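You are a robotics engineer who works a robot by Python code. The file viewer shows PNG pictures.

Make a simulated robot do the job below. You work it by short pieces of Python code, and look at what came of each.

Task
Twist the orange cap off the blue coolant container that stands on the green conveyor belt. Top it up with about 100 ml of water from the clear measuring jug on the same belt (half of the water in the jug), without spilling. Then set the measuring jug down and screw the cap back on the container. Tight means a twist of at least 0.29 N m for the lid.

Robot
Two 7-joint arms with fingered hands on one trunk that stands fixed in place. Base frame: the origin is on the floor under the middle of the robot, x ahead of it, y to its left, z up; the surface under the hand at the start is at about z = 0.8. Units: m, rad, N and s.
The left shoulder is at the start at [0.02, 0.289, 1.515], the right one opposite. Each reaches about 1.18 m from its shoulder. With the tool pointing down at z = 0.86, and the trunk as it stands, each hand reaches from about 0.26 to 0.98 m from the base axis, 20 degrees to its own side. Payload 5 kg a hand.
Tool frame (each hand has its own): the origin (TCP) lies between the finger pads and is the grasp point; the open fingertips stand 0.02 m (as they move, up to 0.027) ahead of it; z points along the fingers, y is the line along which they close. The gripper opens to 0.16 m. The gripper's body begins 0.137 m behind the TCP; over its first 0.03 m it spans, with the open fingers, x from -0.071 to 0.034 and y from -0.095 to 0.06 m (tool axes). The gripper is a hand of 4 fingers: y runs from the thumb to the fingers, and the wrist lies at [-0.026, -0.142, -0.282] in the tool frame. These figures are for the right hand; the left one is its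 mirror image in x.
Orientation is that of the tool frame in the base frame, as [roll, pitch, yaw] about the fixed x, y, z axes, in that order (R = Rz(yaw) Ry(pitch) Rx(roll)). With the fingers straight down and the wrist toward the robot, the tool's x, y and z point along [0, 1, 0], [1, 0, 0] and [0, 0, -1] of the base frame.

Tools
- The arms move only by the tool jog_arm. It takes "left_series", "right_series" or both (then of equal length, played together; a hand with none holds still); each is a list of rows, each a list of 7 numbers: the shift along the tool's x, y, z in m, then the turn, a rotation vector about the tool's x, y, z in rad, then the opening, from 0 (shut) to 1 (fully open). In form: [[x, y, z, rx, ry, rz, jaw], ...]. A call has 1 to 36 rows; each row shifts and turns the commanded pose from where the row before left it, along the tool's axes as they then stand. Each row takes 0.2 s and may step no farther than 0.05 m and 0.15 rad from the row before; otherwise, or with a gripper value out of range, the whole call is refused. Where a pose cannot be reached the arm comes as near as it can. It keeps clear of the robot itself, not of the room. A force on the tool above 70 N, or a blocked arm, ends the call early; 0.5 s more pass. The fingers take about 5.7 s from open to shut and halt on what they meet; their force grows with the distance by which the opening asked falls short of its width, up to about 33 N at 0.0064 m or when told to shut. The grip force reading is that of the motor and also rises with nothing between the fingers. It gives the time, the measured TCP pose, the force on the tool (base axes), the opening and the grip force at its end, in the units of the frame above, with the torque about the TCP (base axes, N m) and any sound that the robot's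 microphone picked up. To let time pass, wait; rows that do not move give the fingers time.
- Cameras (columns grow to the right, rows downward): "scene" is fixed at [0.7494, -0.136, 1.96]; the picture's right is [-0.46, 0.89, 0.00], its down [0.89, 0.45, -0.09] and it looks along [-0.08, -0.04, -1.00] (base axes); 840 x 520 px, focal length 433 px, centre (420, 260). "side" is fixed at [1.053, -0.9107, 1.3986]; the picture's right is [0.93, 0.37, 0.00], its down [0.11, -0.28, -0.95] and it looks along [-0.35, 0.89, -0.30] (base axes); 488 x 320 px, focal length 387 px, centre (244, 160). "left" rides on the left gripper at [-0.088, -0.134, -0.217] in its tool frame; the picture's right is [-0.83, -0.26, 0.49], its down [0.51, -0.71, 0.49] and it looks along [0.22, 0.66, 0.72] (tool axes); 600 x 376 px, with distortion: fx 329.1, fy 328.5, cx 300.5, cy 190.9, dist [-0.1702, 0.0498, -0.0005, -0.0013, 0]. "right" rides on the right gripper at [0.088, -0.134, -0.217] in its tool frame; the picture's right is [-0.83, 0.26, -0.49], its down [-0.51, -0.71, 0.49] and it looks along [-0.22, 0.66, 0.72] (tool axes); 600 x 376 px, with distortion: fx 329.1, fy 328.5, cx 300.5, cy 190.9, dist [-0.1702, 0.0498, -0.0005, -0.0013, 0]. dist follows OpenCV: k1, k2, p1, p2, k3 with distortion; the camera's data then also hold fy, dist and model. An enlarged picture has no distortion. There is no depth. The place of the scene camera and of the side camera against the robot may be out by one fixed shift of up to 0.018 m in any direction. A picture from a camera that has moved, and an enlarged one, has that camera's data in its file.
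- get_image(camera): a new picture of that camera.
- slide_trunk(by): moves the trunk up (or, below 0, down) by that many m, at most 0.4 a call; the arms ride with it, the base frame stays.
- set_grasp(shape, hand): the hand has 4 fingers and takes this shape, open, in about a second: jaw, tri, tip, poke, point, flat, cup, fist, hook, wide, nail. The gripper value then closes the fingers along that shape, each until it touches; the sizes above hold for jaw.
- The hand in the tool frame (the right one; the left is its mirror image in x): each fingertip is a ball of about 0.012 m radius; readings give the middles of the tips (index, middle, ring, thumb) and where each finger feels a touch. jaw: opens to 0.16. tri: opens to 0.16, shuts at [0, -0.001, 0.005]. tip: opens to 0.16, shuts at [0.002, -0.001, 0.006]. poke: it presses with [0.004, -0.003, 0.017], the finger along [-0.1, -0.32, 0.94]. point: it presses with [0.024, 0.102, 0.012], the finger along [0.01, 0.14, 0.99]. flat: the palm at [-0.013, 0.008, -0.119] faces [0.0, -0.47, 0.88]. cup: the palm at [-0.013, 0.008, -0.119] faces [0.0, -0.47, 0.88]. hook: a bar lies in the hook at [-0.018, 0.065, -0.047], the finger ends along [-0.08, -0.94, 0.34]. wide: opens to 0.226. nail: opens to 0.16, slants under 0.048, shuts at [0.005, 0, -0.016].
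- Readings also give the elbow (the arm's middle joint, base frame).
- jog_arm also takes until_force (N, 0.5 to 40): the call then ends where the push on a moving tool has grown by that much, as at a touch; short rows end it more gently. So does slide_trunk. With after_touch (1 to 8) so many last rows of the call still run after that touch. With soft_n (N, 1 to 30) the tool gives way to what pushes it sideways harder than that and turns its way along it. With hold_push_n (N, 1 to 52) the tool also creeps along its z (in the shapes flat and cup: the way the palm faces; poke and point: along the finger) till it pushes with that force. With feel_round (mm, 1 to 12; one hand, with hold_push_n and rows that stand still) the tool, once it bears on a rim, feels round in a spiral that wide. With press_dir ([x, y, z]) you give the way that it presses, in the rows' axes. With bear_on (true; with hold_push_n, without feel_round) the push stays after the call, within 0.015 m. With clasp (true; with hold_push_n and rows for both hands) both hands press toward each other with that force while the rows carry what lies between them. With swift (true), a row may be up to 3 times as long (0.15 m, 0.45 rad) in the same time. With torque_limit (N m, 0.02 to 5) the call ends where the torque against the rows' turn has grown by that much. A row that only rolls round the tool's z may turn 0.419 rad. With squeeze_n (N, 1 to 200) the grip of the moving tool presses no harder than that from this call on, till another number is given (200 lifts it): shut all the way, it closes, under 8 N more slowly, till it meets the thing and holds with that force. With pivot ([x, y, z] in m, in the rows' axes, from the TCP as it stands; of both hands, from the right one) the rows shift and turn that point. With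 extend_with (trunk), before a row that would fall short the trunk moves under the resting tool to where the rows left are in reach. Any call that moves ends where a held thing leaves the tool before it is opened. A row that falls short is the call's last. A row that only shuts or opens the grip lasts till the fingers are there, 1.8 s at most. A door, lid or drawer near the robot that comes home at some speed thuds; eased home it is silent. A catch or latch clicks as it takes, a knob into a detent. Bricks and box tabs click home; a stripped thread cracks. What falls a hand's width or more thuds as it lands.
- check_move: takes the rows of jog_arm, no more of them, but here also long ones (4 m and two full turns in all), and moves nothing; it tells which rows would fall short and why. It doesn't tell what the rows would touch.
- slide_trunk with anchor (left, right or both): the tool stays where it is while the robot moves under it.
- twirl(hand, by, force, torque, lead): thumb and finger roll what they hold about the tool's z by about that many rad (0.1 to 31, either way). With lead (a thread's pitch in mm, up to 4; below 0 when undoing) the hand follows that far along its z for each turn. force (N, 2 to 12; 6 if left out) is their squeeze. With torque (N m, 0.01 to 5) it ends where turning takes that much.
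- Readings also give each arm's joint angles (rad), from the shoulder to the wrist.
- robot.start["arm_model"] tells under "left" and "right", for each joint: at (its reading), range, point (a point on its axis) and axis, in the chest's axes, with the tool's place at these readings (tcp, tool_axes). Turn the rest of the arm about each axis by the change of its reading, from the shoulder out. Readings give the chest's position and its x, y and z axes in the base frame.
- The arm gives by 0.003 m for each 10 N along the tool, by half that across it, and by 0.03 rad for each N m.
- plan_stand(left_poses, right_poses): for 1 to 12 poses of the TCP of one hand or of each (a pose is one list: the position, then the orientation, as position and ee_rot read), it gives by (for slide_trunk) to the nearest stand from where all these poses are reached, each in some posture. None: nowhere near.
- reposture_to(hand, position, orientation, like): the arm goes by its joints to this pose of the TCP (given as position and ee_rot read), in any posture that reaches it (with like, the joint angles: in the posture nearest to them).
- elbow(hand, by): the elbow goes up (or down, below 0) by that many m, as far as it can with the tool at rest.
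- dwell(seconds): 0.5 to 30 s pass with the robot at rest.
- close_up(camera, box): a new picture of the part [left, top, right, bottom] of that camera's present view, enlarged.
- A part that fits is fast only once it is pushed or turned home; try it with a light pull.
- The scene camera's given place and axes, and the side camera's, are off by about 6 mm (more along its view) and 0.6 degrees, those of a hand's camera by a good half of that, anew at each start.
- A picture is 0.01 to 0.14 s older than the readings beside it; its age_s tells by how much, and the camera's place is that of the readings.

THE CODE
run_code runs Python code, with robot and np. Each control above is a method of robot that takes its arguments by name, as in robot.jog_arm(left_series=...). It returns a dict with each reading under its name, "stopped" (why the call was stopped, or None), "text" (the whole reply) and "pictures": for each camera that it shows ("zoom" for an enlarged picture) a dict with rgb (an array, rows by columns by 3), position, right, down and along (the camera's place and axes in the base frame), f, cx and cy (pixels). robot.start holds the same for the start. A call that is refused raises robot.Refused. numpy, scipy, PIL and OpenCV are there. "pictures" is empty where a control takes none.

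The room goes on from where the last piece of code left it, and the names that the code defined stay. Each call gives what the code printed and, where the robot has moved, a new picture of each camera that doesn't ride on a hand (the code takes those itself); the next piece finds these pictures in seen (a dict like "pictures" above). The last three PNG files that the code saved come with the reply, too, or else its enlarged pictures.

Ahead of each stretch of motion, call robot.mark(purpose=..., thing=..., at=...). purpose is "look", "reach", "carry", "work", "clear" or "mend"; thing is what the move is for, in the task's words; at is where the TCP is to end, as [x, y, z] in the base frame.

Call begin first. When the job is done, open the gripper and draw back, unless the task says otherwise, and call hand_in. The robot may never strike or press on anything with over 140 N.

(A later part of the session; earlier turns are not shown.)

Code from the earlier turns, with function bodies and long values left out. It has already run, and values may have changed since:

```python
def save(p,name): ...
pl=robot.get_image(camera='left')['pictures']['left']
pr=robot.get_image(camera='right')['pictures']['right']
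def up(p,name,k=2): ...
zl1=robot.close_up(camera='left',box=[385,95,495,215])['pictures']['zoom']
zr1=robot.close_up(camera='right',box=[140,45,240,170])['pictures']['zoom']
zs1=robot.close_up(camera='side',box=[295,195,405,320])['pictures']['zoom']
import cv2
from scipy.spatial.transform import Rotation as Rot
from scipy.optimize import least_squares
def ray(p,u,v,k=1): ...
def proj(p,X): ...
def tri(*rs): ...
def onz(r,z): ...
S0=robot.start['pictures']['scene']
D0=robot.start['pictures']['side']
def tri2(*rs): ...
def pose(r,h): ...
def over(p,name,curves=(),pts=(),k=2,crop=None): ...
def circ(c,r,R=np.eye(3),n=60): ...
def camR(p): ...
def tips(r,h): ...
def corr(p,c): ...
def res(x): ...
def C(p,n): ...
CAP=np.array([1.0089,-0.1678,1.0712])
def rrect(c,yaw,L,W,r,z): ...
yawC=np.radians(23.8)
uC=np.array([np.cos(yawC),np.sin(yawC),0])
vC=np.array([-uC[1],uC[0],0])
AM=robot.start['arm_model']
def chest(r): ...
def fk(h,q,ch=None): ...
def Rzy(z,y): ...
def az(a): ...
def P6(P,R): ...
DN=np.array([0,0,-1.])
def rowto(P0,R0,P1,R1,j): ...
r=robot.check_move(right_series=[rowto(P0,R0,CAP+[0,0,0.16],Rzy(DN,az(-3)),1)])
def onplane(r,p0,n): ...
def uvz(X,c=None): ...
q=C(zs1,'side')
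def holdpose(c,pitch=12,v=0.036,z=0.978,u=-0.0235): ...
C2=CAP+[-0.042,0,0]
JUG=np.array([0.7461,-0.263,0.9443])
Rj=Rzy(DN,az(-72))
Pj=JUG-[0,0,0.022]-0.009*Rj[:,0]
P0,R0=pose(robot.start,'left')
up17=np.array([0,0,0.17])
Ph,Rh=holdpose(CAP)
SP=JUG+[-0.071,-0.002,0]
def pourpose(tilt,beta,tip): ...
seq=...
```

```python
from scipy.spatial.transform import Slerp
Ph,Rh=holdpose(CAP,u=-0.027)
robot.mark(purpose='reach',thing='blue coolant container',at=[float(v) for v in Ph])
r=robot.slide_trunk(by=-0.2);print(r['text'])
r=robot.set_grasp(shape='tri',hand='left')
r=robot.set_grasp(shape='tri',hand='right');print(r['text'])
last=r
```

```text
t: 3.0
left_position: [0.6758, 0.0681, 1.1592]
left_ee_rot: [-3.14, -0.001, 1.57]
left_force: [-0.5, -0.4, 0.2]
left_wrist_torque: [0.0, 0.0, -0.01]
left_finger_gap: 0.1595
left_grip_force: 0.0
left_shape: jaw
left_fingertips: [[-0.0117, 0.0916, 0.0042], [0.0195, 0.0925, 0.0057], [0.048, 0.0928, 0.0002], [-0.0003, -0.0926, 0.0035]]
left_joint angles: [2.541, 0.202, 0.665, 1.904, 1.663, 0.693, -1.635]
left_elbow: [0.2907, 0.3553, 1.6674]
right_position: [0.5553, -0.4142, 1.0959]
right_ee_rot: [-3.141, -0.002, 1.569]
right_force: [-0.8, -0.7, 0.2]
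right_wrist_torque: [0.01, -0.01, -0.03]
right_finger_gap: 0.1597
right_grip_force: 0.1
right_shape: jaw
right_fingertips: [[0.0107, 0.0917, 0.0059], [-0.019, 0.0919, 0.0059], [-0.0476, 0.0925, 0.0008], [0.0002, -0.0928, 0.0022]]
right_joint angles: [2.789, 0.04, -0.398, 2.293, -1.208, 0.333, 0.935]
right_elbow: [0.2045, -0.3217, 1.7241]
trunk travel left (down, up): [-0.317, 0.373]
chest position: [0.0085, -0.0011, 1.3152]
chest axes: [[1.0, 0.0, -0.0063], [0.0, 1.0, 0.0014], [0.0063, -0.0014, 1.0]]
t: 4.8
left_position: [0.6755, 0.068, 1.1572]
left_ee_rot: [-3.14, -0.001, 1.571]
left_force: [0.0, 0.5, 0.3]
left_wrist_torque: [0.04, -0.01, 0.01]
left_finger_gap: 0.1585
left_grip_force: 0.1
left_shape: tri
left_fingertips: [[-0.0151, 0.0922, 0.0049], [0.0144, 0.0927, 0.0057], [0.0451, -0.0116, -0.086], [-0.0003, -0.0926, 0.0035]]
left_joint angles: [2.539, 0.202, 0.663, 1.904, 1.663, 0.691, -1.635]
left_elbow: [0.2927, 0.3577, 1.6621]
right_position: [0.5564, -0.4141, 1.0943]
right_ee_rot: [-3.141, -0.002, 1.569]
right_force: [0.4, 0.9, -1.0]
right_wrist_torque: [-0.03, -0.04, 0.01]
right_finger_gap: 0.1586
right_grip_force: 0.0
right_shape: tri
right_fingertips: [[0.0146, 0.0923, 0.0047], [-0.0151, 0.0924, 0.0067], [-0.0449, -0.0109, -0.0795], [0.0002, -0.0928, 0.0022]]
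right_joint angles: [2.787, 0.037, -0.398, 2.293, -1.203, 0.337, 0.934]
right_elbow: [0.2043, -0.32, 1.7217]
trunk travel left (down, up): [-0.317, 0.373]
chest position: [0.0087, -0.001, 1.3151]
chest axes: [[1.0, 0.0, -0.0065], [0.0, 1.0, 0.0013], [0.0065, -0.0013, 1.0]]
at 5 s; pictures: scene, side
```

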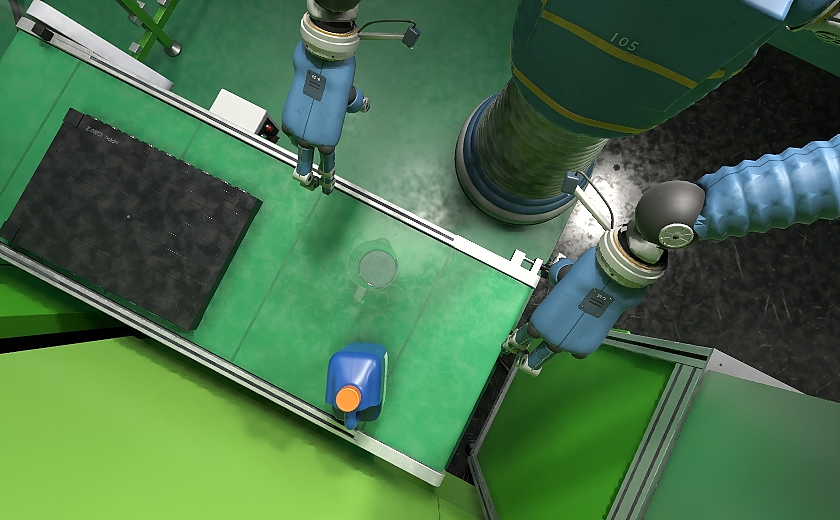

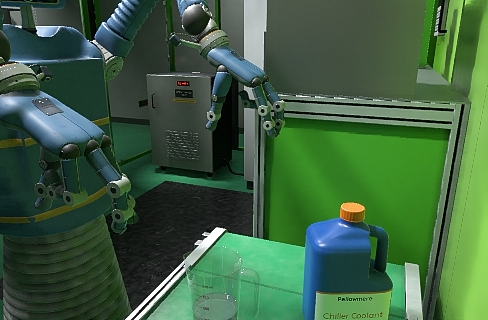

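```python
from scipy.interpolate import PchipInterpolator
from scipy.spatial.transform import RotationSpline
cmd={h:[*pose(last,h),1.0] for h in ('left','right')}
def resync(r,h): cmd[h][0],cmd[h][1]=pose(r,h)
def path(h,wps,n=None,vs=0.042,vr=0.135,ease=True):
    W=[tuple(cmd[h])]+[tuple(w) for w in wps]
    d=[max(np.linalg.norm(b[0]-a[0])/vs,Rot.from_matrix(a[1].T@b[1]).magnitude()/vr,1e-3) for a,b in zip(W[:-1],W[1:])]
    s=np.r_[0,np.cumsum(d)];fp=PchipInterpolator(s,[w[0] for w in W]);fr=Slerp(s,Rot.from_matrix([w[1] for w in W]))
    m=n or max(1,int(np.ceil(s[-1]))+(2 if ease else 0))
    while True:
        w=np.ones(m)
        if ease and m>=4: w[0]=w[-1]=0.35;w[1]*=0.75;w[-2]*=0.75
        t=np.minimum(np.cumsum(w)/w.sum()*s[-1],s[-1])
        out=[(fp(x),fr(x).as_matrix(),float(np.interp(x,s,[w_[2] for w_ in W]))) for x in t]
        rw=np.array(rows(h,out))
        if n or (np.linalg.norm(rw[:,:3],axis=1).max()<0.0495 and np.linalg.norm(rw[:,3:6],axis=1).max()<0.149): return out
        m+=1
def rows(h,ps):
    P,R,_=cmd[h];o=[]
    for P1,R1,j in ps: o.append(rowto(P,R,P1,R1,j));P,R=P1,R1
    return o
def brief(r,hs):
    print('t',r['t'],'stopped:',r['stopped'],{k:v for k,v in r.items() if not k.startswith(('left_','right_','chest','trunk')) and k not in('t','stopped','text','pictures')},'chest z',r['chest position'][2])
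    for h in hs:
        P,R=pose(r,h);print(h,'P',P,'err',P-cmd[h][0],'rot err',Rot.from_matrix(R@cmd[h][1].T).as_rotvec())
        print('  ',{k[len(h)+1:]:v for k,v in r.items() if k.startswith(h+'_') and k[len(h)+1:] not in('position','ee_rot','shape')})
def go(left=None,right=None,check=True,quiet=False,**kw):
    global last
    a={};hs=[]
    for h,ps in (('left',left),('right',right)):
        if ps is not None: a[h+'_series']=rows(h,ps);hs.append((h,ps))
    if check:
        t=robot.check_move(**a)['text']
        if not t.startswith('every row'): print(t);raise RuntimeError('not in reach')
    r=robot.jog_arm(**a,**kw);last=r
    for h,ps in hs:
        cmd[h]=list(ps[-1])
    if not quiet or r['stopped']: brief(r,[h for h,_ in hs])
    if r['stopped']:
        for h,_ in hs: resync(r,h)
    return r
def zoom(cam,X,half):
    p=robot.get_image(camera=cam)['pictures'][cam];H,W=p['rgb'].shape[:2]
    u,v=proj(C(p,cam),X)[0];s=half*p['f']/((np.array(X)-p['position'])@p['along'])
    b=[int(max(0,u-s)),int(max(0,v-s)),int(min(W,u+s)),int(min(H,v+s))]
    return robot.close_up(camera=cam,box=b)['pictures']['zoom']
def img(cam): return robot.get_image(camera=cam)['pictures'][cam]
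def mark(p,t,at): robot.mark(purpose=p,thing=t,at=[round(float(v),4) for v in at])
# free extra views for later measuring
V1={'lcap':zoom('left',CAP,.05),'rcap':zoom('right',CAP,.05),'rjug':zoom('right',JUG-[0,0,.06],.12),'r':last}
Ph,Rh=holdpose(CAP,u=-0.027,v=0.036,z=0.980)
mark('reach','blue coolant container',Ph)
ps=path('left',[(Ph-0.055*Rh[:,2],Rh,0.9)]);print(len(ps))
go(left=ps)
zs=zoom('scene',Ph,.16);up(zs,'a.png');up(img('left'),'b.png');up(V1['rjug'],'c.png')
```

```text
13
t 9.1 stopped: None {"left joints allow a turn about the tool's z of": [0.175, -0.698]} chest z 1.314
left P [ 0.9468 -0.0956  0.9916] err [-0.0012  0.0009  0.0002] rot err [-0.0025  0.0015  0.0025]
   {'force': [0.7, 0.9, 0.1], 'wrist_torque': [0.01, -0.04, -0.02], 'finger_gap': 0.1444, 'grip_force': 0.0, 'fingertips': [[-0.014, 0.0853, 0.0071], [0.0152, 0.0806, 0.0067], [0.0451, -0.0111, -0.0888], [-0.0007, -0.078, 0.008]], 'joint angles': [1.211, 0.312, 1.503, 1.168, -0.525, 0.419, 0.236], 'elbow': [0.4275, 0.3917, 1.1603]}
at 9 s; pictures: scene, side, a.png, b.png, c.png
```

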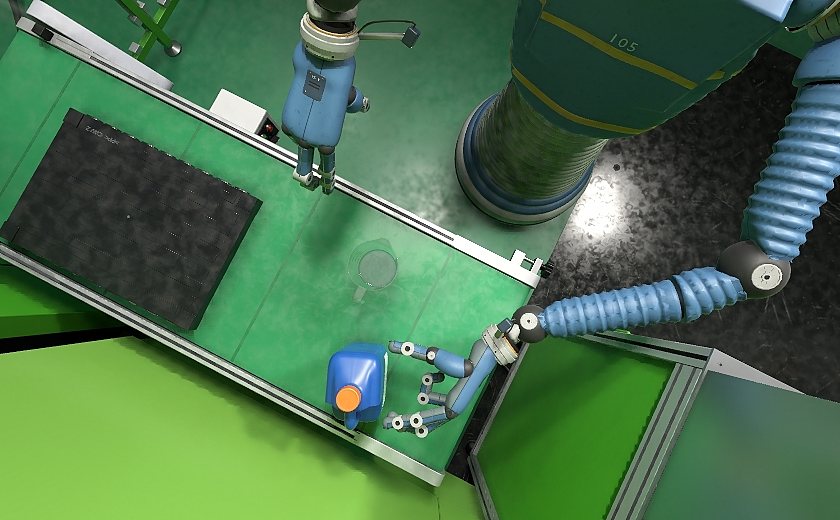

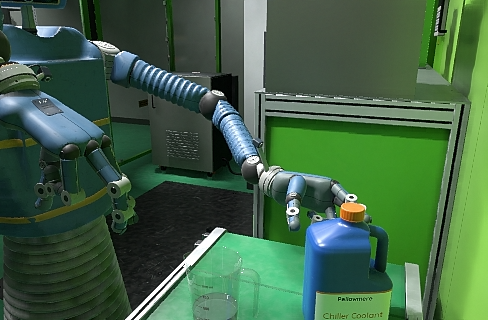

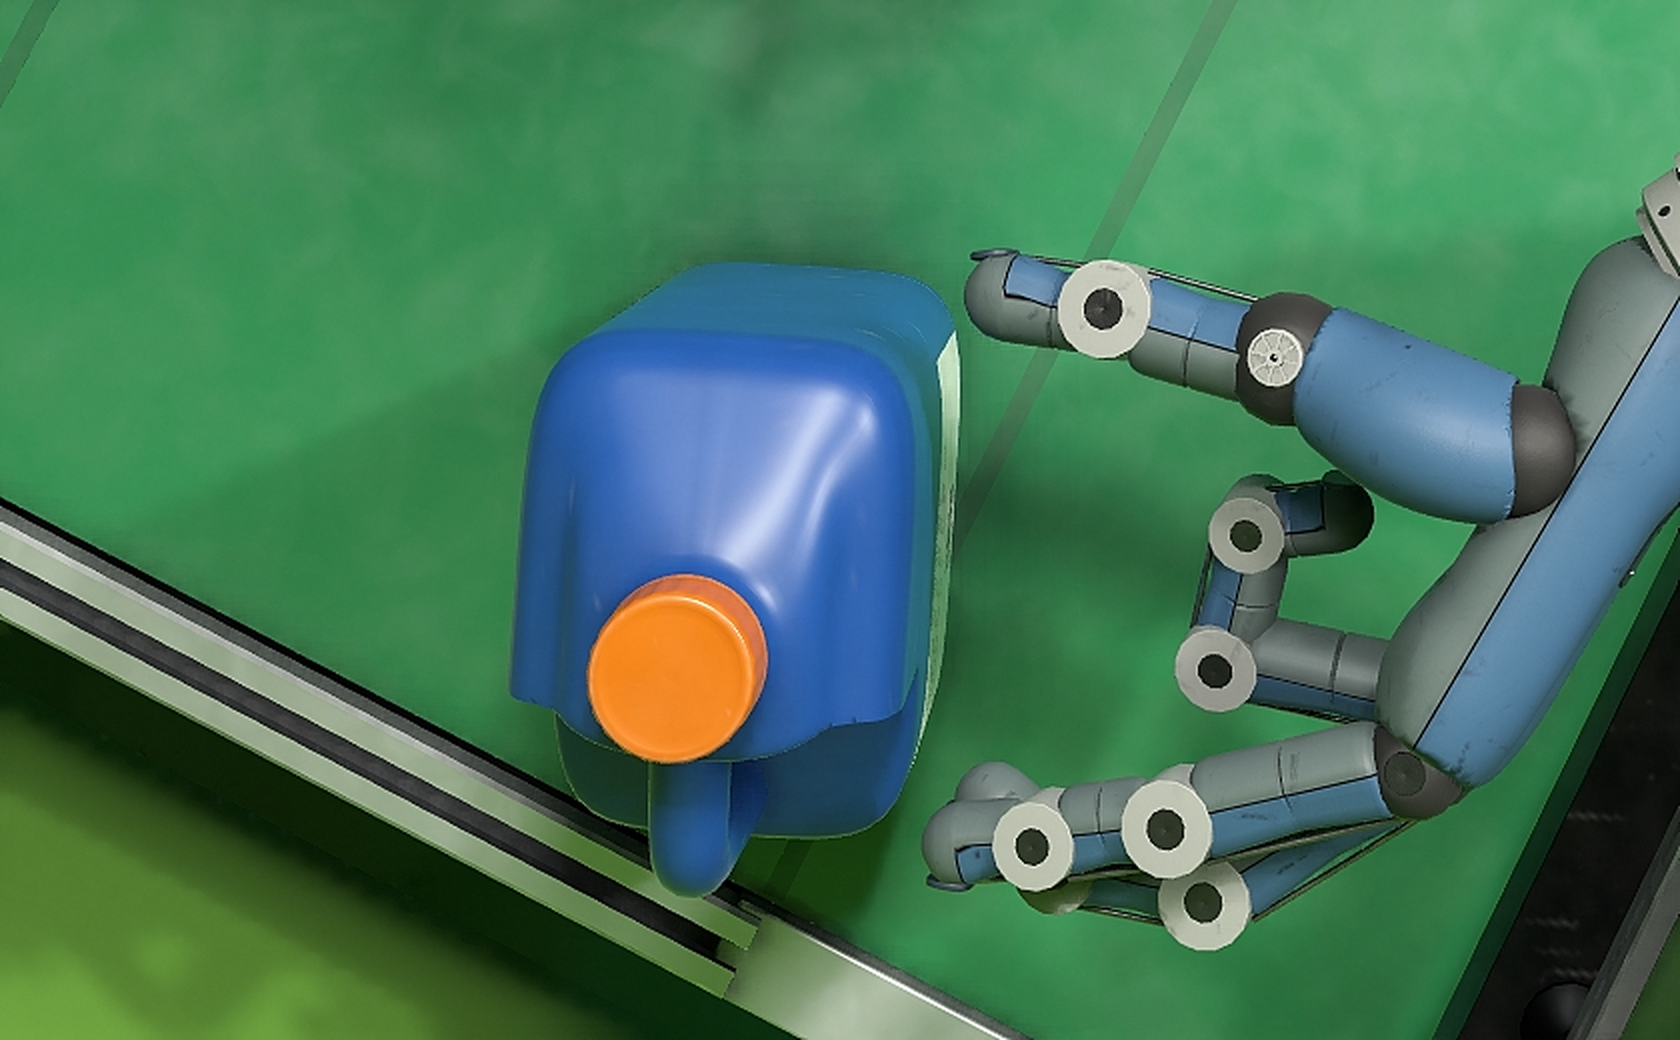

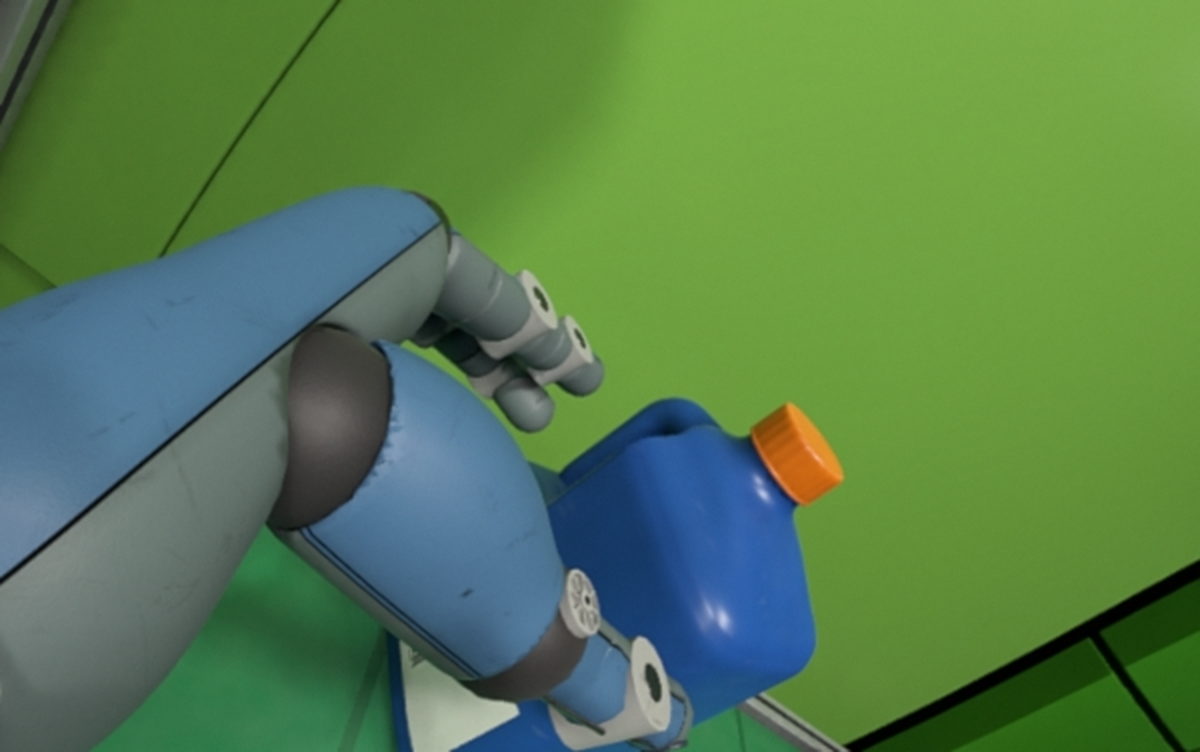

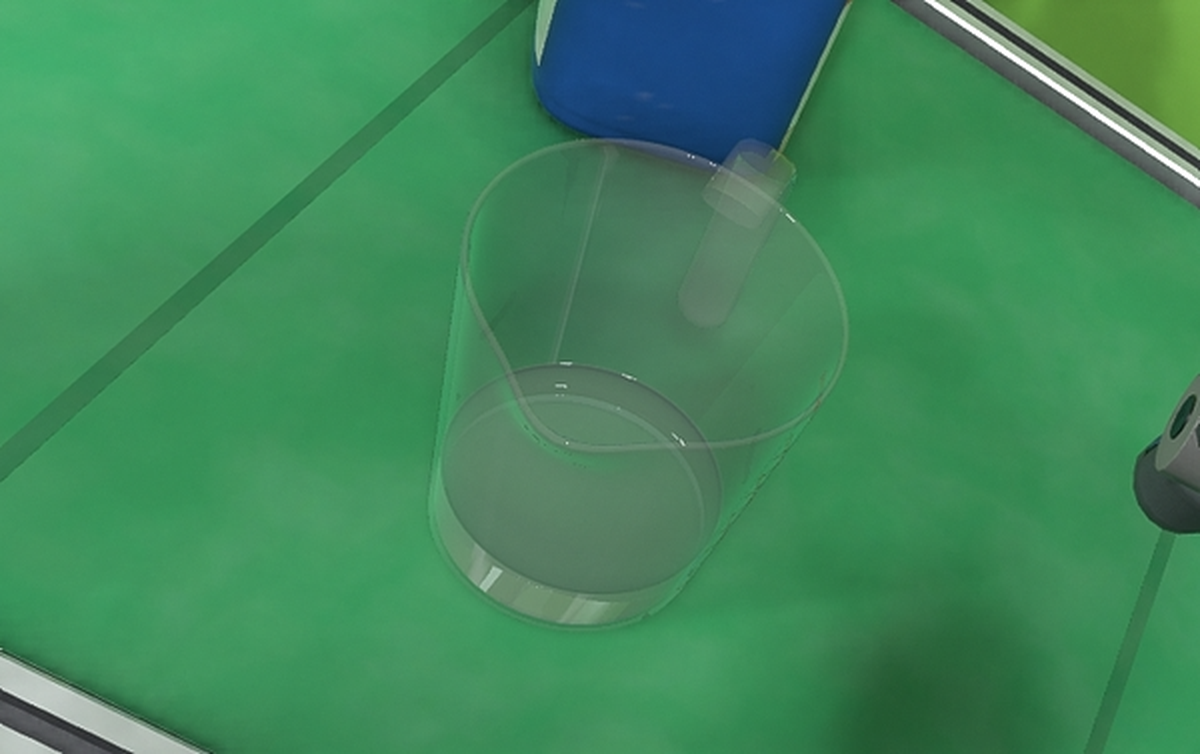

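```python
V2={'lcap':zoom('left',CAP,.05),'r':last,'zs':zs}
Ph,Rh=holdpose(CAP,u=-0.0295,v=0.038,z=0.981)
mark('reach','blue coolant container',Ph)
ps=path('left',[(Ph,Rh,0.87)],n=5)+[(Ph,Rh,0.0)]*4
r=go(left=ps);print(r['text'])
print([uvz(t) for t in tips(r,'left')])
zs=zoom('scene',Ph,.16);over(C(zs,'scene'),'a.png',[circ(CAP,.0235)])
```

```text
t 13.8 stopped: None {"left joints allow a turn about the tool's z of": [0.0, -0.524]} chest z 1.3133
left P [ 0.967  -0.1434  0.9815] err [0.0004 0.0015 0.0005] rot err [-0.0033  0.0032  0.0017]
   {'force': [2.5, -0.7, -0.3], 'mean force': [1.45, -0.19, 0.1], 'wrist_torque': [-0.04, 0.04, 0.07], 'finger_gap': 0.1038, 'grip_force': 32.9, 'fingertips': [[-0.0163, 0.0638, 0.0063], [0.0148, 0.0627, 0.0063], [0.0447, -0.007, -0.1028], [-0.0002, -0.0668, 0.0052]], 'touch': [[-0.0158, 0.0548, 0.0084], [0.0154, 0.0543, 0.0076], None, [0.0004, -0.0563, 0.0047]], 'joint angles': [1.197, 0.18, 1.518, 1.0, -0.562, 0.384, 0.265], 'elbow': [0.4347, 0.336, 1.1487]}
t: 13.8
left_position: [0.967, -0.1434, 0.9815]
left_ee_rot: [-3.121, 1.363, 2.008]
left_force: [2.5, -0.7, -0.3]
left_mean force: [1.45, -0.19, 0.1]
left_wrist_torque: [-0.04, 0.04, 0.07]
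left_finger_gap: 0.1038
left_grip_force: 32.9
left_shape: tri
left_fingertips: [[-0.0163, 0.0638, 0.0063], [0.0148, 0.0627, 0.0063], [0.0447, -0.007, -0.1028], [-0.0002, -0.0668, 0.0052]]
left_touch: [[-0.0158, 0.0548, 0.0084], [0.0154, 0.0543, 0.0076], -, [0.0004, -0.0563, 0.0047]]
left_joint angles: [1.197, 0.18, 1.518, 1.0, -0.562, 0.384, 0.265]
left_elbow: [0.4347, 0.336, 1.1487]
right_position: [0.5567, -0.4143, 1.0939]
right_ee_rot: [-3.141, -0.002, 1.569]
right_force: [-0.1, -0.6, -0.1]
right_mean force: [0.09, 0.07, 0.07]
right_wrist_torque: [0.01, 0.03, 0.02]
right_finger_gap: 0.1586
right_grip_force: 0.1
right_shape: tri
right_fingertips: [[0.0146, 0.0923, 0.0047], [-0.0151, 0.0924, 0.0067], [-0.0446, -0.0113, -0.0856], [0.0002, -0.0928, 0.0022]]
right_joint angles: [2.793, 0.035, -0.4, 2.299, -1.206, 0.337, 0.935]
right_elbow: [0.1997, -0.3192, 1.7202]
left joints allow a turn about the tool's z of: [0.0, -0.524]
trunk travel left (down, up): [-0.317, 0.373]
chest position: [0.0103, -0.0026, 1.3133]
chest axes: [[1.0, 0.0, -0.0083], [0.0, 1.0, 0.0017], [0.0083, -0.0017, 1.0]]
[array([0.0354, 0.0298, 0.9959]), array([0.0341, 0.0362, 0.9655]), array([-0.0358,  0.149 ,  0.959 ]), array([-0.0953,  0.034 ,  0.9809])]
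at 14 s; pictures: scene, side, a.png
```

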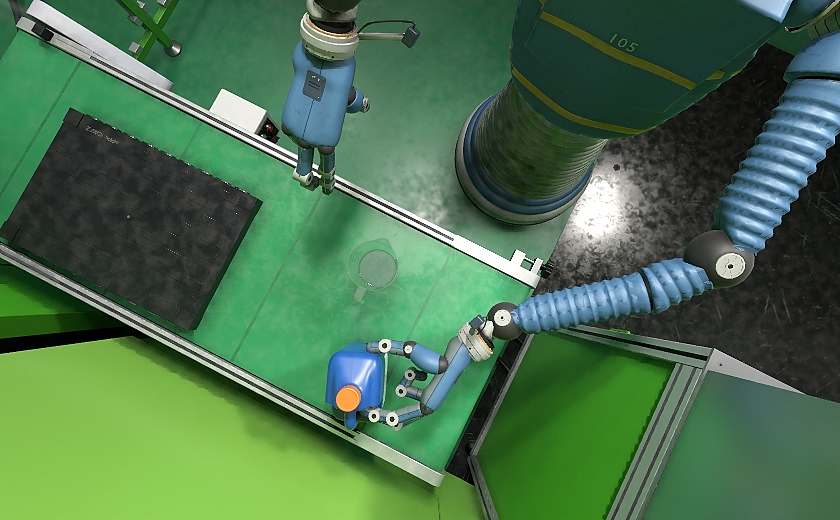

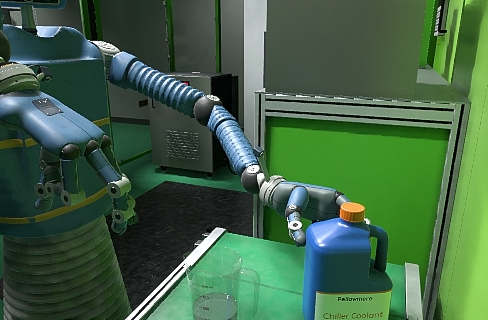

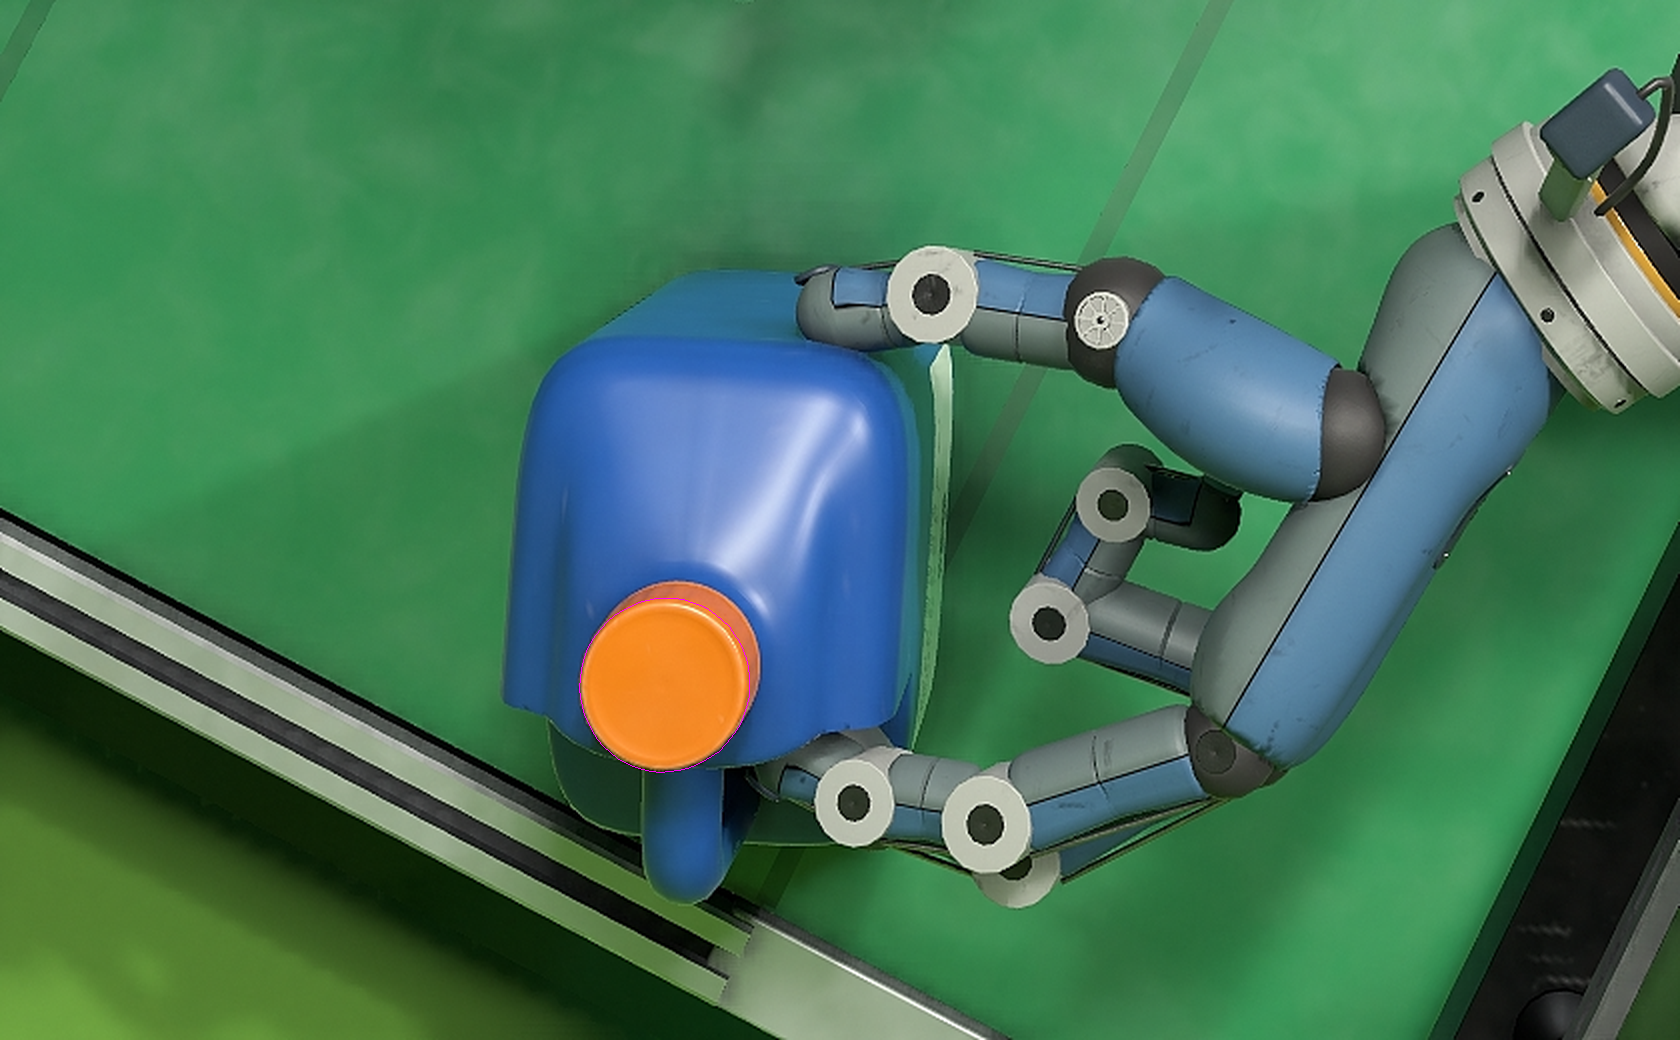

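```python
V3={'lcap':zoom('left',CAP,.05),'scap':zoom('scene',CAP,.05),'dcap':zoom('side',CAP,.05),'r':last}
mark('carry','blue coolant container',Ph+[-0.042,0,0])
ps=[(Ph+[-x,0,z],Rh,0.0) for x,z in [(0.0005,.0015),(0.002,.003),(.005,.003),(.009,.003),(.014,.003),(.019,.003),(.024,.003),(.028,.003)]]
r=go(left=ps,until_force=35)
zd=zoom('side',CAP-[0.03,0,.08],.14);over(C(zd,'side'),'a.png',[circ(CAP-[.028,0,0],.0235)]+[rrect(CAP-[.028,0,0],yawC,0.168,0.116,0.024,z) for z in (0.906,1.005)])
```

```text
t 16.2 stopped: None {"left joints allow a turn about the tool's z of": [0.175, -0.698]} chest z 1.3136
left P [ 0.9371 -0.1438  0.9886] err [-0.0015  0.0011  0.0046] rot err [-0.0036 -0.0008  0.0003]
   {'force': [1.5, -1.1, -1.7], 'wrist_torque': [0.12, -0.09, 0.22], 'finger_gap': 0.0999, 'grip_force': 32.9, 'fingertips': [[-0.0151, 0.0612, 0.0057], [0.016, 0.0617, 0.006], [0.0459, -0.0066, -0.1042], [-0.0027, -0.0664, 0.0046]], 'touch': [[-0.0162, 0.0533, 0.0074], [0.0161, 0.052, 0.0072], None, [-0.003, -0.0556, 0.0072]], 'joint angles': [1.216, 0.236, 1.475, 1.141, -0.494, 0.471, 0.223], 'elbow': [0.4353, 0.3613, 1.1576]}
at 16 s; pictures: scene, side, a.png
```

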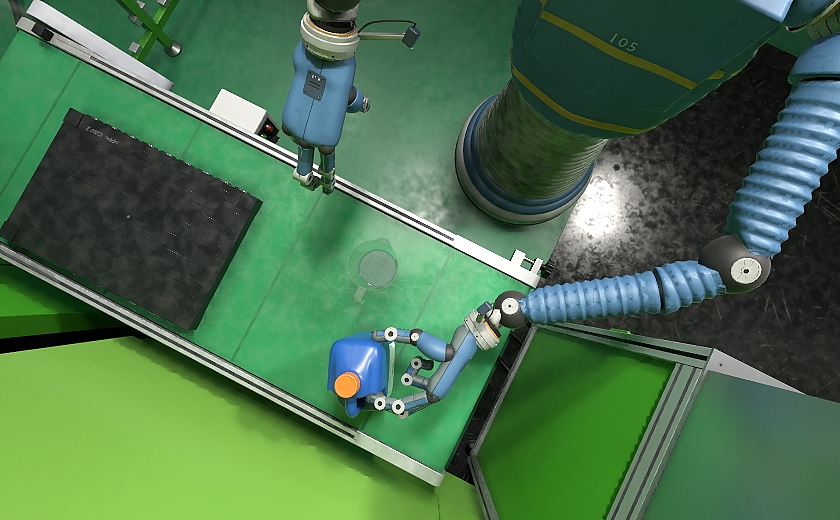

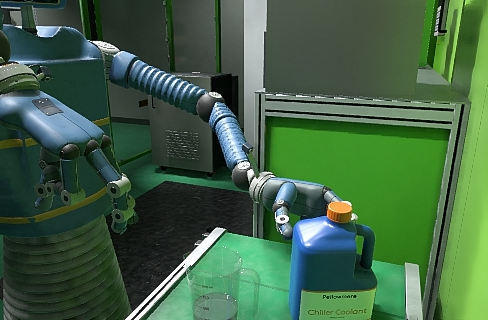

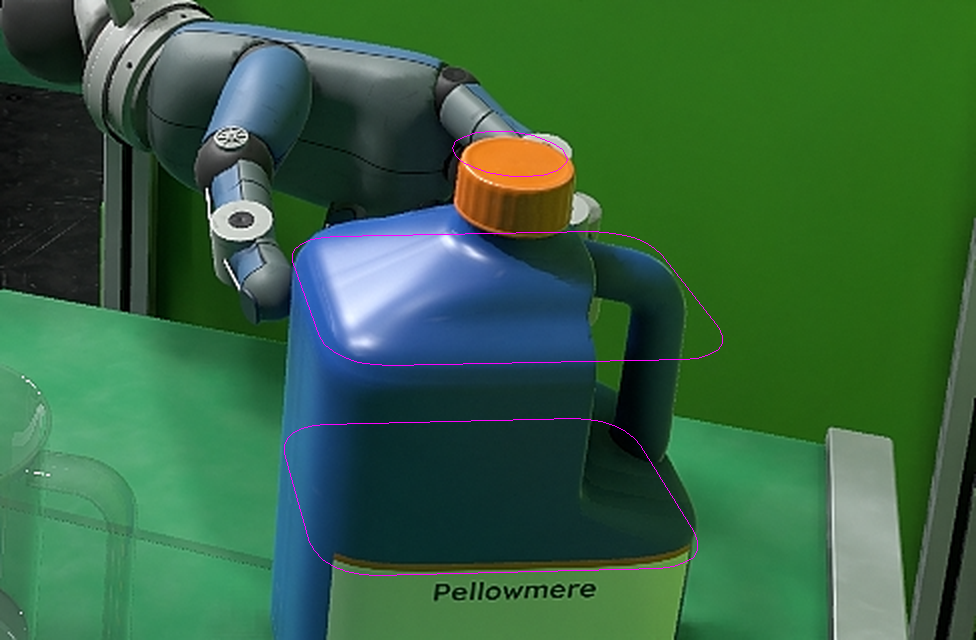

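```python
print(last['text'])
def omask(p):
    h=cv2.cvtColor(p['rgb'],cv2.COLOR_RGB2HSV);a=p['rgb'].astype(int)
    m=((a[...,0]-a[...,1]>22)&(a[...,0]-a[...,2]>45)&(h[...,0]<24)).astype(np.uint8)
    m=cv2.morphologyEx(m,cv2.MORPH_CLOSE,np.ones((5,5),np.uint8))
    cs,_=cv2.findContours(m,cv2.RETR_EXTERNAL,cv2.CHAIN_APPROX_NONE);return max(cs,key=cv2.contourArea)[:,0,:]+0.5
def cappts(x,rad,hh):
    R=Rot.from_rotvec([x[3],x[4],0]).as_matrix();a=R[:,2]
    return np.vstack([circ(x[:3],rad-.0015,R,90),circ(x[:3]-.0006*a,rad-.0005,R,90),circ(x[:3]-.002*a,rad,R,90),circ(x[:3]-hh*a,rad,R,90)])
from scipy.spatial import ConvexHull
def hulld(uv,pts):
    E=ConvexHull(uv).equations;return (pts@E[:,:2].T+E[:,2]).max(1)
def fitcap(views,x0,rad=None,hh=None,level=False):
    ob=[(C(p,n),omask(p)[::4]) for n,p in views]
    def f(x):
        X=cappts(x,rad or x[5],hh or x[6]);r=[]
        for q,pts in ob: r+=list(hulld(proj(q,X),pts)*((x[:3]-q['position'])@q['along'])/q['f']/0.0002)
        return np.r_[r,x[3:5]*(1e5 if level else 1),(x[5]-.0235)*10,(x[6]-.022)*10]
    s=least_squares(f,np.r_[x0,0,0,.0235,.022],loss='soft_l1',x_scale=[1e-3]*3+[.02]*2+[1e-3]*2)
    s=least_squares(f,s.x,loss='cauchy',x_scale=[1e-3]*3+[.02]*2+[1e-3]*2);return s.x,float(np.median(abs(s.fun)))
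print('before',fitcap([('left',V3['lcap']),('scene',V3['scap']),('side',V3['dcap'])],CAP))
print('before 2',fitcap([('scene',V3['scap']),('side',V3['dcap'])],CAP))
for vs in ([('left',zl1),('left',V1['lcap']),('left',V2['lcap']),('left',V3['lcap'])],[('right',zr1),('right',V1['rcap'])]): print(fitcap(vs,CAP))
c=CAP-[.028,0,0]
V4={'lcap':zoom('left',c,.05),'scap':zoom('scene',c,.05),'dcap':zoom('side',c,.05),'r':last}
print('now',fitcap([('left',V4['lcap']),('scene',V4['scap']),('side',V4['dcap'])],c))
print('now2',fitcap([('scene',V4['scap']),('side',V4['dcap'])],c))
up(zoom('right',c-[0,0,.13],.17),'a.png');up(V4['lcap'],'b.png')
```

```text
t: 16.2
left_position: [0.9371, -0.1438, 0.9886]
left_ee_rot: [-3.138, 1.365, 1.99]
left_force: [1.5, -1.1, -1.7]
left_wrist_torque: [0.12, -0.09, 0.22]
left_finger_gap: 0.0999
left_grip_force: 32.9
left_shape: tri
left_fingertips: [[-0.0151, 0.0612, 0.0057], [0.016, 0.0617, 0.006], [0.0459, -0.0066, -0.1042], [-0.0027, -0.0664, 0.0046]]
left_touch: [[-0.0162, 0.0533, 0.0074], [0.0161, 0.052, 0.0072], -, [-0.003, -0.0556, 0.0072]]
left_joint angles: [1.216, 0.236, 1.475, 1.141, -0.494, 0.471, 0.223]
left_elbow: [0.4353, 0.3613, 1.1576]
right_position: [0.5561, -0.414, 1.0943]
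right_ee_rot: [-3.141, -0.002, 1.569]
right_force: [0.8, 0.9, -0.6]
right_wrist_torque: [0.05, 0.04, -0.01]
right_finger_gap: 0.1586
right_grip_force: 0.1
right_shape: tri
right_fingertips: [[0.0146, 0.0923, 0.0047], [-0.0151, 0.0924, 0.0067], [-0.0446, -0.0113, -0.0856], [0.0002, -0.0928, 0.0022]]
right_joint angles: [2.793, 0.037, -0.4, 2.299, -1.206, 0.339, 0.935]
right_elbow: [0.2014, -0.3184, 1.7217]
left joints allow a turn about the tool's z of: [0.175, -0.698]
trunk travel left (down, up): [-0.317, 0.373]
chest position: [0.0103, -0.001, 1.3136]
chest axes: [[1.0, 0.0001, -0.0077], [-0.0001, 1.0, 0.0015], [0.0077, -0.0015, 1.0]]
before (array([ 1.0087, -0.1682,  1.0715, -0.0002, -0.0068,  0.0235,  0.0212]), 0.7035803827609544)
before 2 (array([ 1.0087, -0.1681,  1.0715,  0.0006, -0.0109,  0.0235,  0.0211]), 0.48948855129182395)
(array([ 1.0095, -0.1677,  1.071 , -0.0025,  0.0121,  0.0231,  0.0225]), 1.3869854850260284)
(array([ 1.0156, -0.1659,  1.0671, -0.0139,  0.0308,  0.0225,  0.0238]), 0.7436625284782975)
now (array([ 0.9859, -0.1836,  1.0746,  0.0763,  0.024 ,  0.0233,  0.0234]), 0.6791724183327599)
now2 (array([ 0.9856, -0.1835,  1.0744,  0.0803,  0.0189,  0.0235,  0.0212]), 0.4942789115632936)
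at 16 s; pictures: a.png, b.png
```

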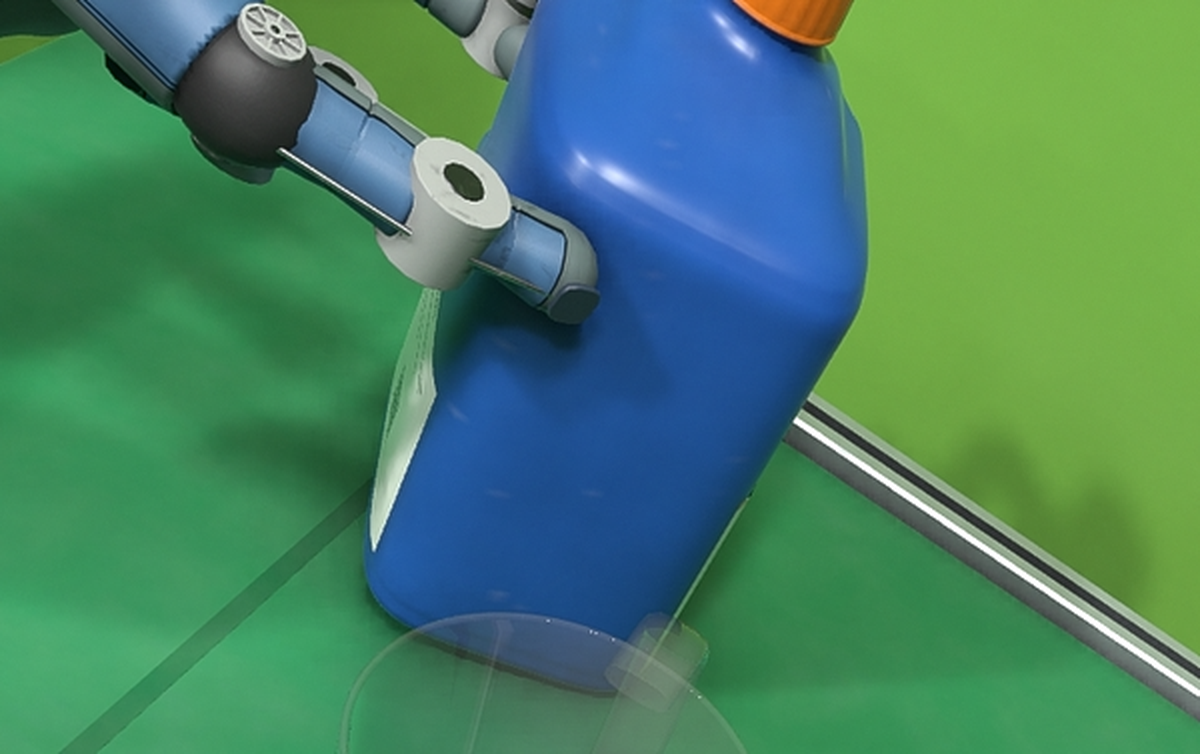

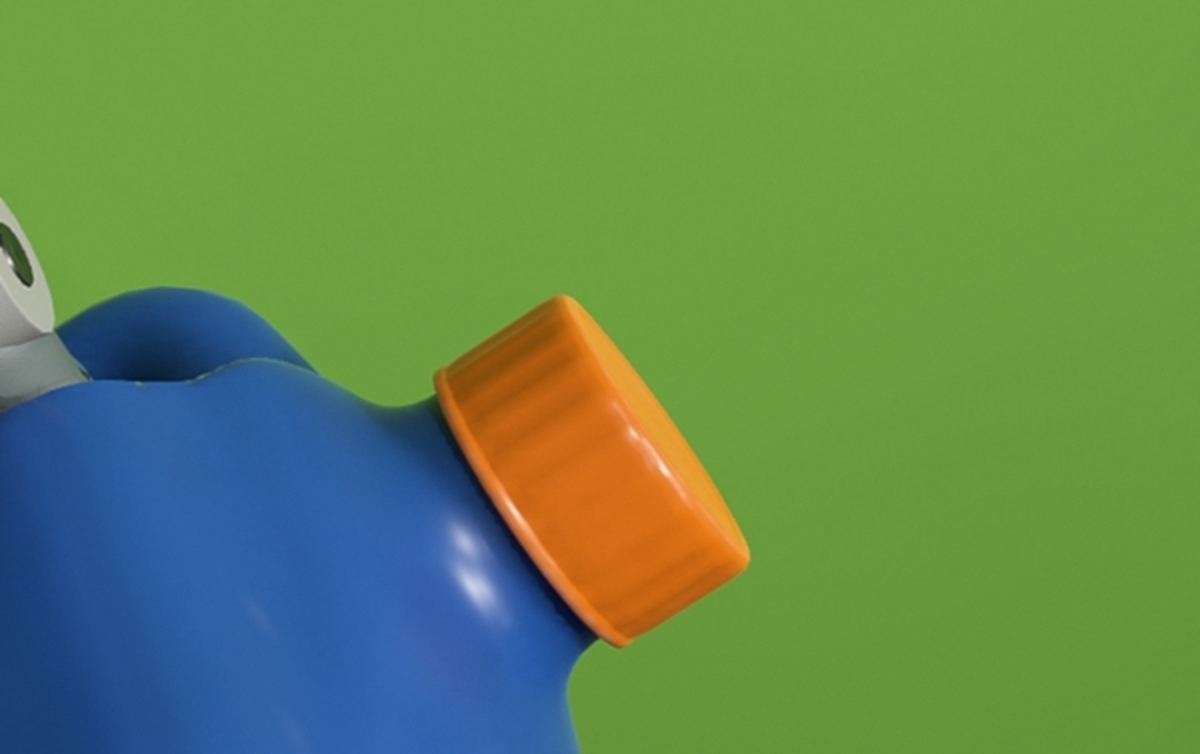

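```python
r=robot.dwell(seconds=1.5);last=r;brief(r,['left']);print(r['text'])
c=np.array([0.9856,-0.1835,1.0744])
print('now2',fitcap([('scene',zoom('scene',c,.05)),('side',zoom('side',c,.05))],c))
zs=zoom('scene',pose(r,'left')[0],.16);T=tips(r,'left');over(C(zs,'scene'),'a.png',[circ(t,0.012,camR(zs)) for t in T])
```

```text
t 17.9 stopped: None {} chest z 1.3131
left P [ 0.9366 -0.1438  0.989 ] err [-0.002   0.0011  0.005 ] rot err [-0.0062 -0.0024 -0.0047]
   {'force': [-2.7, 2.1, 4.4], 'mean force': [-2.38, 1.68, 3.37], 'wrist_torque': [-0.07, -0.06, 0.01], 'finger_gap': 0.1, 'grip_force': 33.1, 'fingertips': [[-0.0151, 0.0612, 0.0057], [0.0163, 0.0612, 0.0066], [0.0459, -0.0066, -0.1042], [-0.0017, -0.066, 0.0057]], 'touch': [[-0.0146, 0.0527, 0.0085], [0.016, 0.0526, 0.0074], None, [-0.003, -0.0564, 0.0071]], 'joint angles': [1.211, 0.236, 1.482, 1.138, -0.51, 0.464, 0.232], 'elbow': [0.4315, 0.3602, 1.1563]}
t: 17.9
left_position: [0.9366, -0.1438, 0.989]
left_ee_rot: [-3.14, 1.368, 1.983]
left_force: [-2.7, 2.1, 4.4]
left_mean force: [-2.38, 1.68, 3.37]
left_wrist_torque: [-0.07, -0.06, 0.01]
left_finger_gap: 0.1
left_grip_force: 33.1
left_shape: tri
left_fingertips: [[-0.0151, 0.0612, 0.0057], [0.0163, 0.0612, 0.0066], [0.0459, -0.0066, -0.1042], [-0.0017, -0.066, 0.0057]]
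left_touch: [[-0.0146, 0.0527, 0.0085], [0.016, 0.0526, 0.0074], -, [-0.003, -0.0564, 0.0071]]
left_joint angles: [1.211, 0.236, 1.482, 1.138, -0.51, 0.464, 0.232]
left_elbow: [0.4315, 0.3602, 1.1563]
right_position: [0.5565, -0.4141, 1.0941]
right_ee_rot: [-3.141, -0.002, 1.569]
right_force: [-0.3, -0.4, -0.2]
right_mean force: [-0.07, -0.1, -0.09]
right_wrist_torque: [-0.01, 0.03, -0.01]
right_finger_gap: 0.1586
right_grip_force: 0.1
right_shape: tri
right_fingertips: [[0.0146, 0.0923, 0.0047], [-0.0151, 0.0924, 0.0067], [-0.0446, -0.0113, -0.0856], [0.0002, -0.0928, 0.0022]]
right_joint angles: [2.791, 0.037, -0.4, 2.295, -1.208, 0.337, 0.937]
right_elbow: [0.2042, -0.3179, 1.7239]
trunk travel left (down, up): [-0.317, 0.373]
chest position: [0.0095, -0.0019, 1.3131]
chest axes: [[1.0, 0.0, -0.0071], [0.0, 1.0, 0.0014], [0.0071, -0.0014, 1.0]]
now2 (array([ 0.9855, -0.1841,  1.0743,  0.0861,  0.0278,  0.0235,  0.0211]), 0.5288652448939442)
at 18 s; pictures: scene, side, a.png
```

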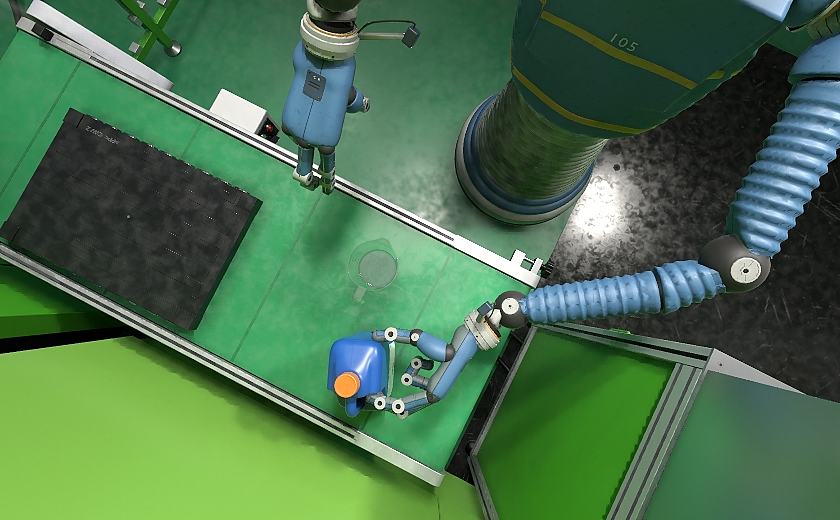

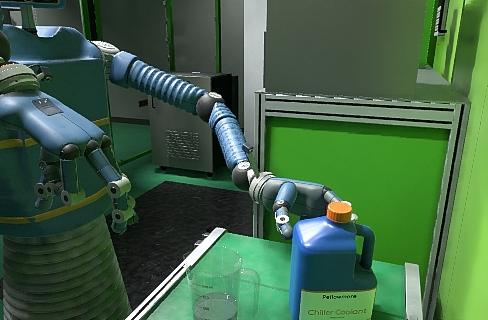

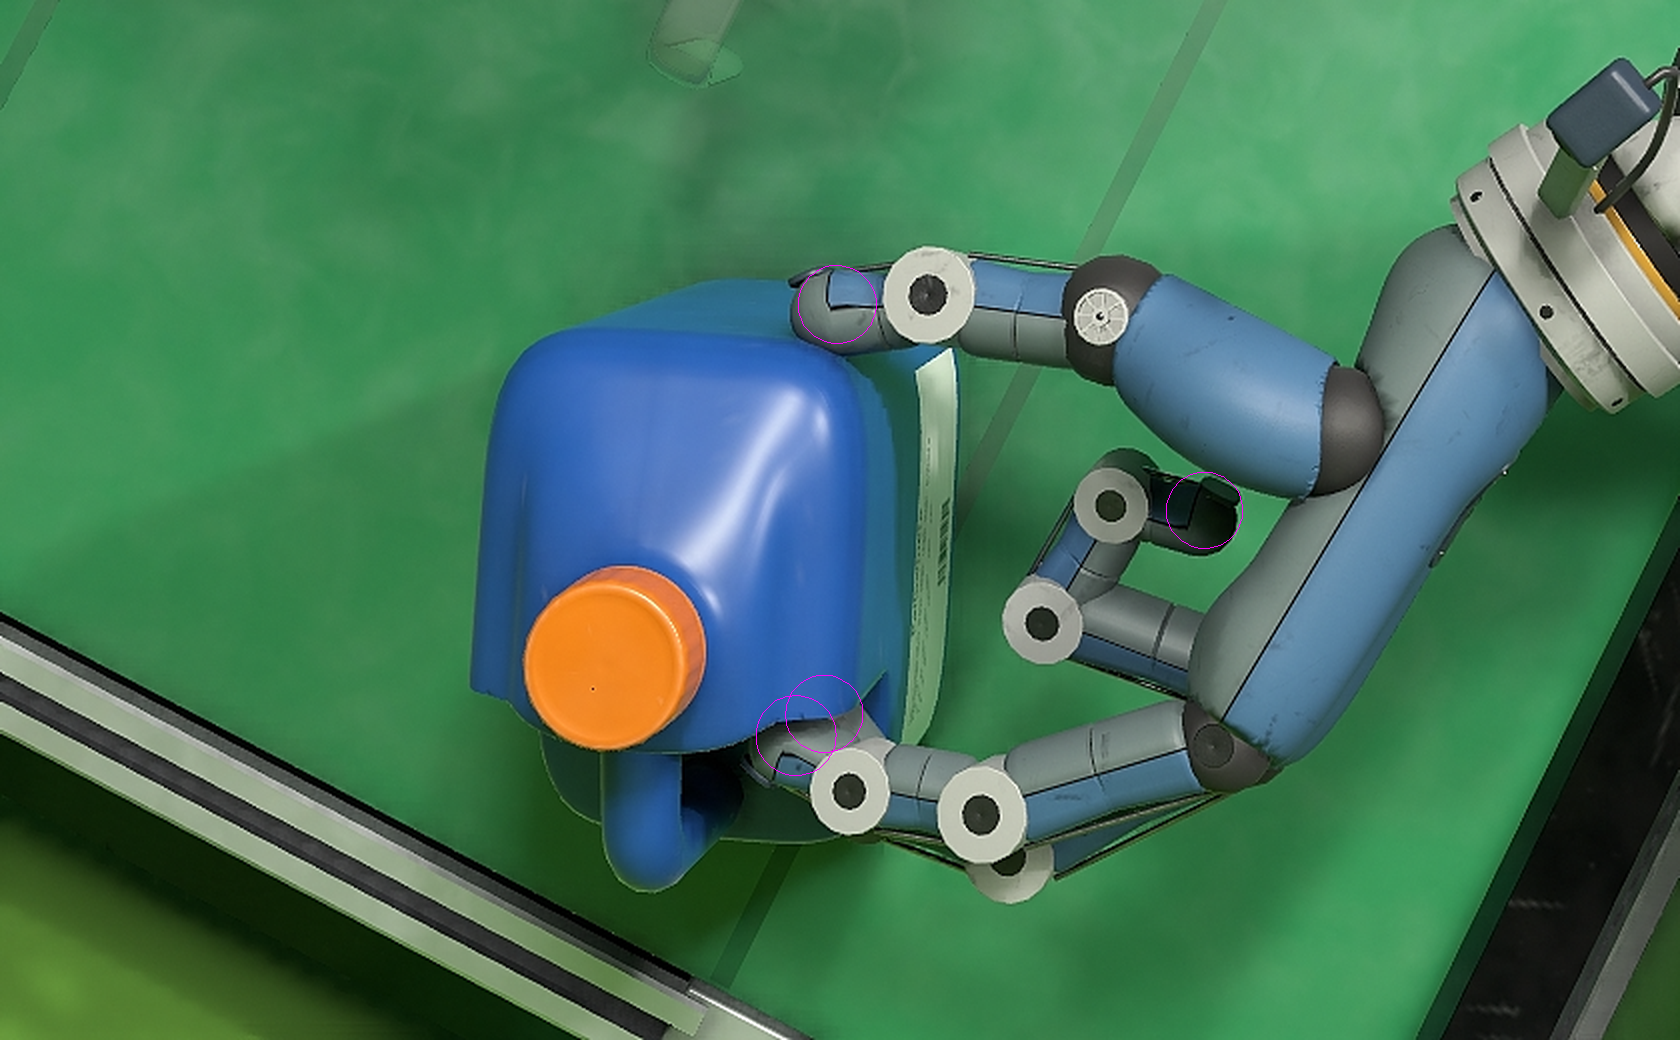

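```python
print(robot.check_move(left_series=[[0,0,0,0,0,0,0]])['text']);print(np.array(tips(last,'left')))
print([cmd['left'][0]+cmd['left'][1]@t for t in last['left_fingertips']])
up(zoom('right',tips(last,'left')[3],.04),'a.png');up(img('left'),'b.png');up(zoom('right',np.array([0.91,-0.19,0.81]),.08),'c.png')
```

```text
every row is in reach
left fingertips at the last pose, as now bent (base frame): [[0.999, -0.128, 0.999], [0.995, -0.122, 0.968], [0.887, -0.046, 0.962], [0.88, -0.176, 0.986]]
[[ 0.9962 -0.1273  1.0026]
 [ 0.994  -0.1223  0.9717]
 [ 0.8861 -0.0444  0.965 ]
 [ 0.8785 -0.1756  0.9895]]
[array([ 0.9981, -0.1282,  0.9976]), array([ 0.9958, -0.123 ,  0.9667]), array([ 0.8876, -0.0456,  0.9608]), array([ 0.8806, -0.177 ,  0.9845])]
at 18 s; pictures: scene, side, a.png, b.png, c.png
```

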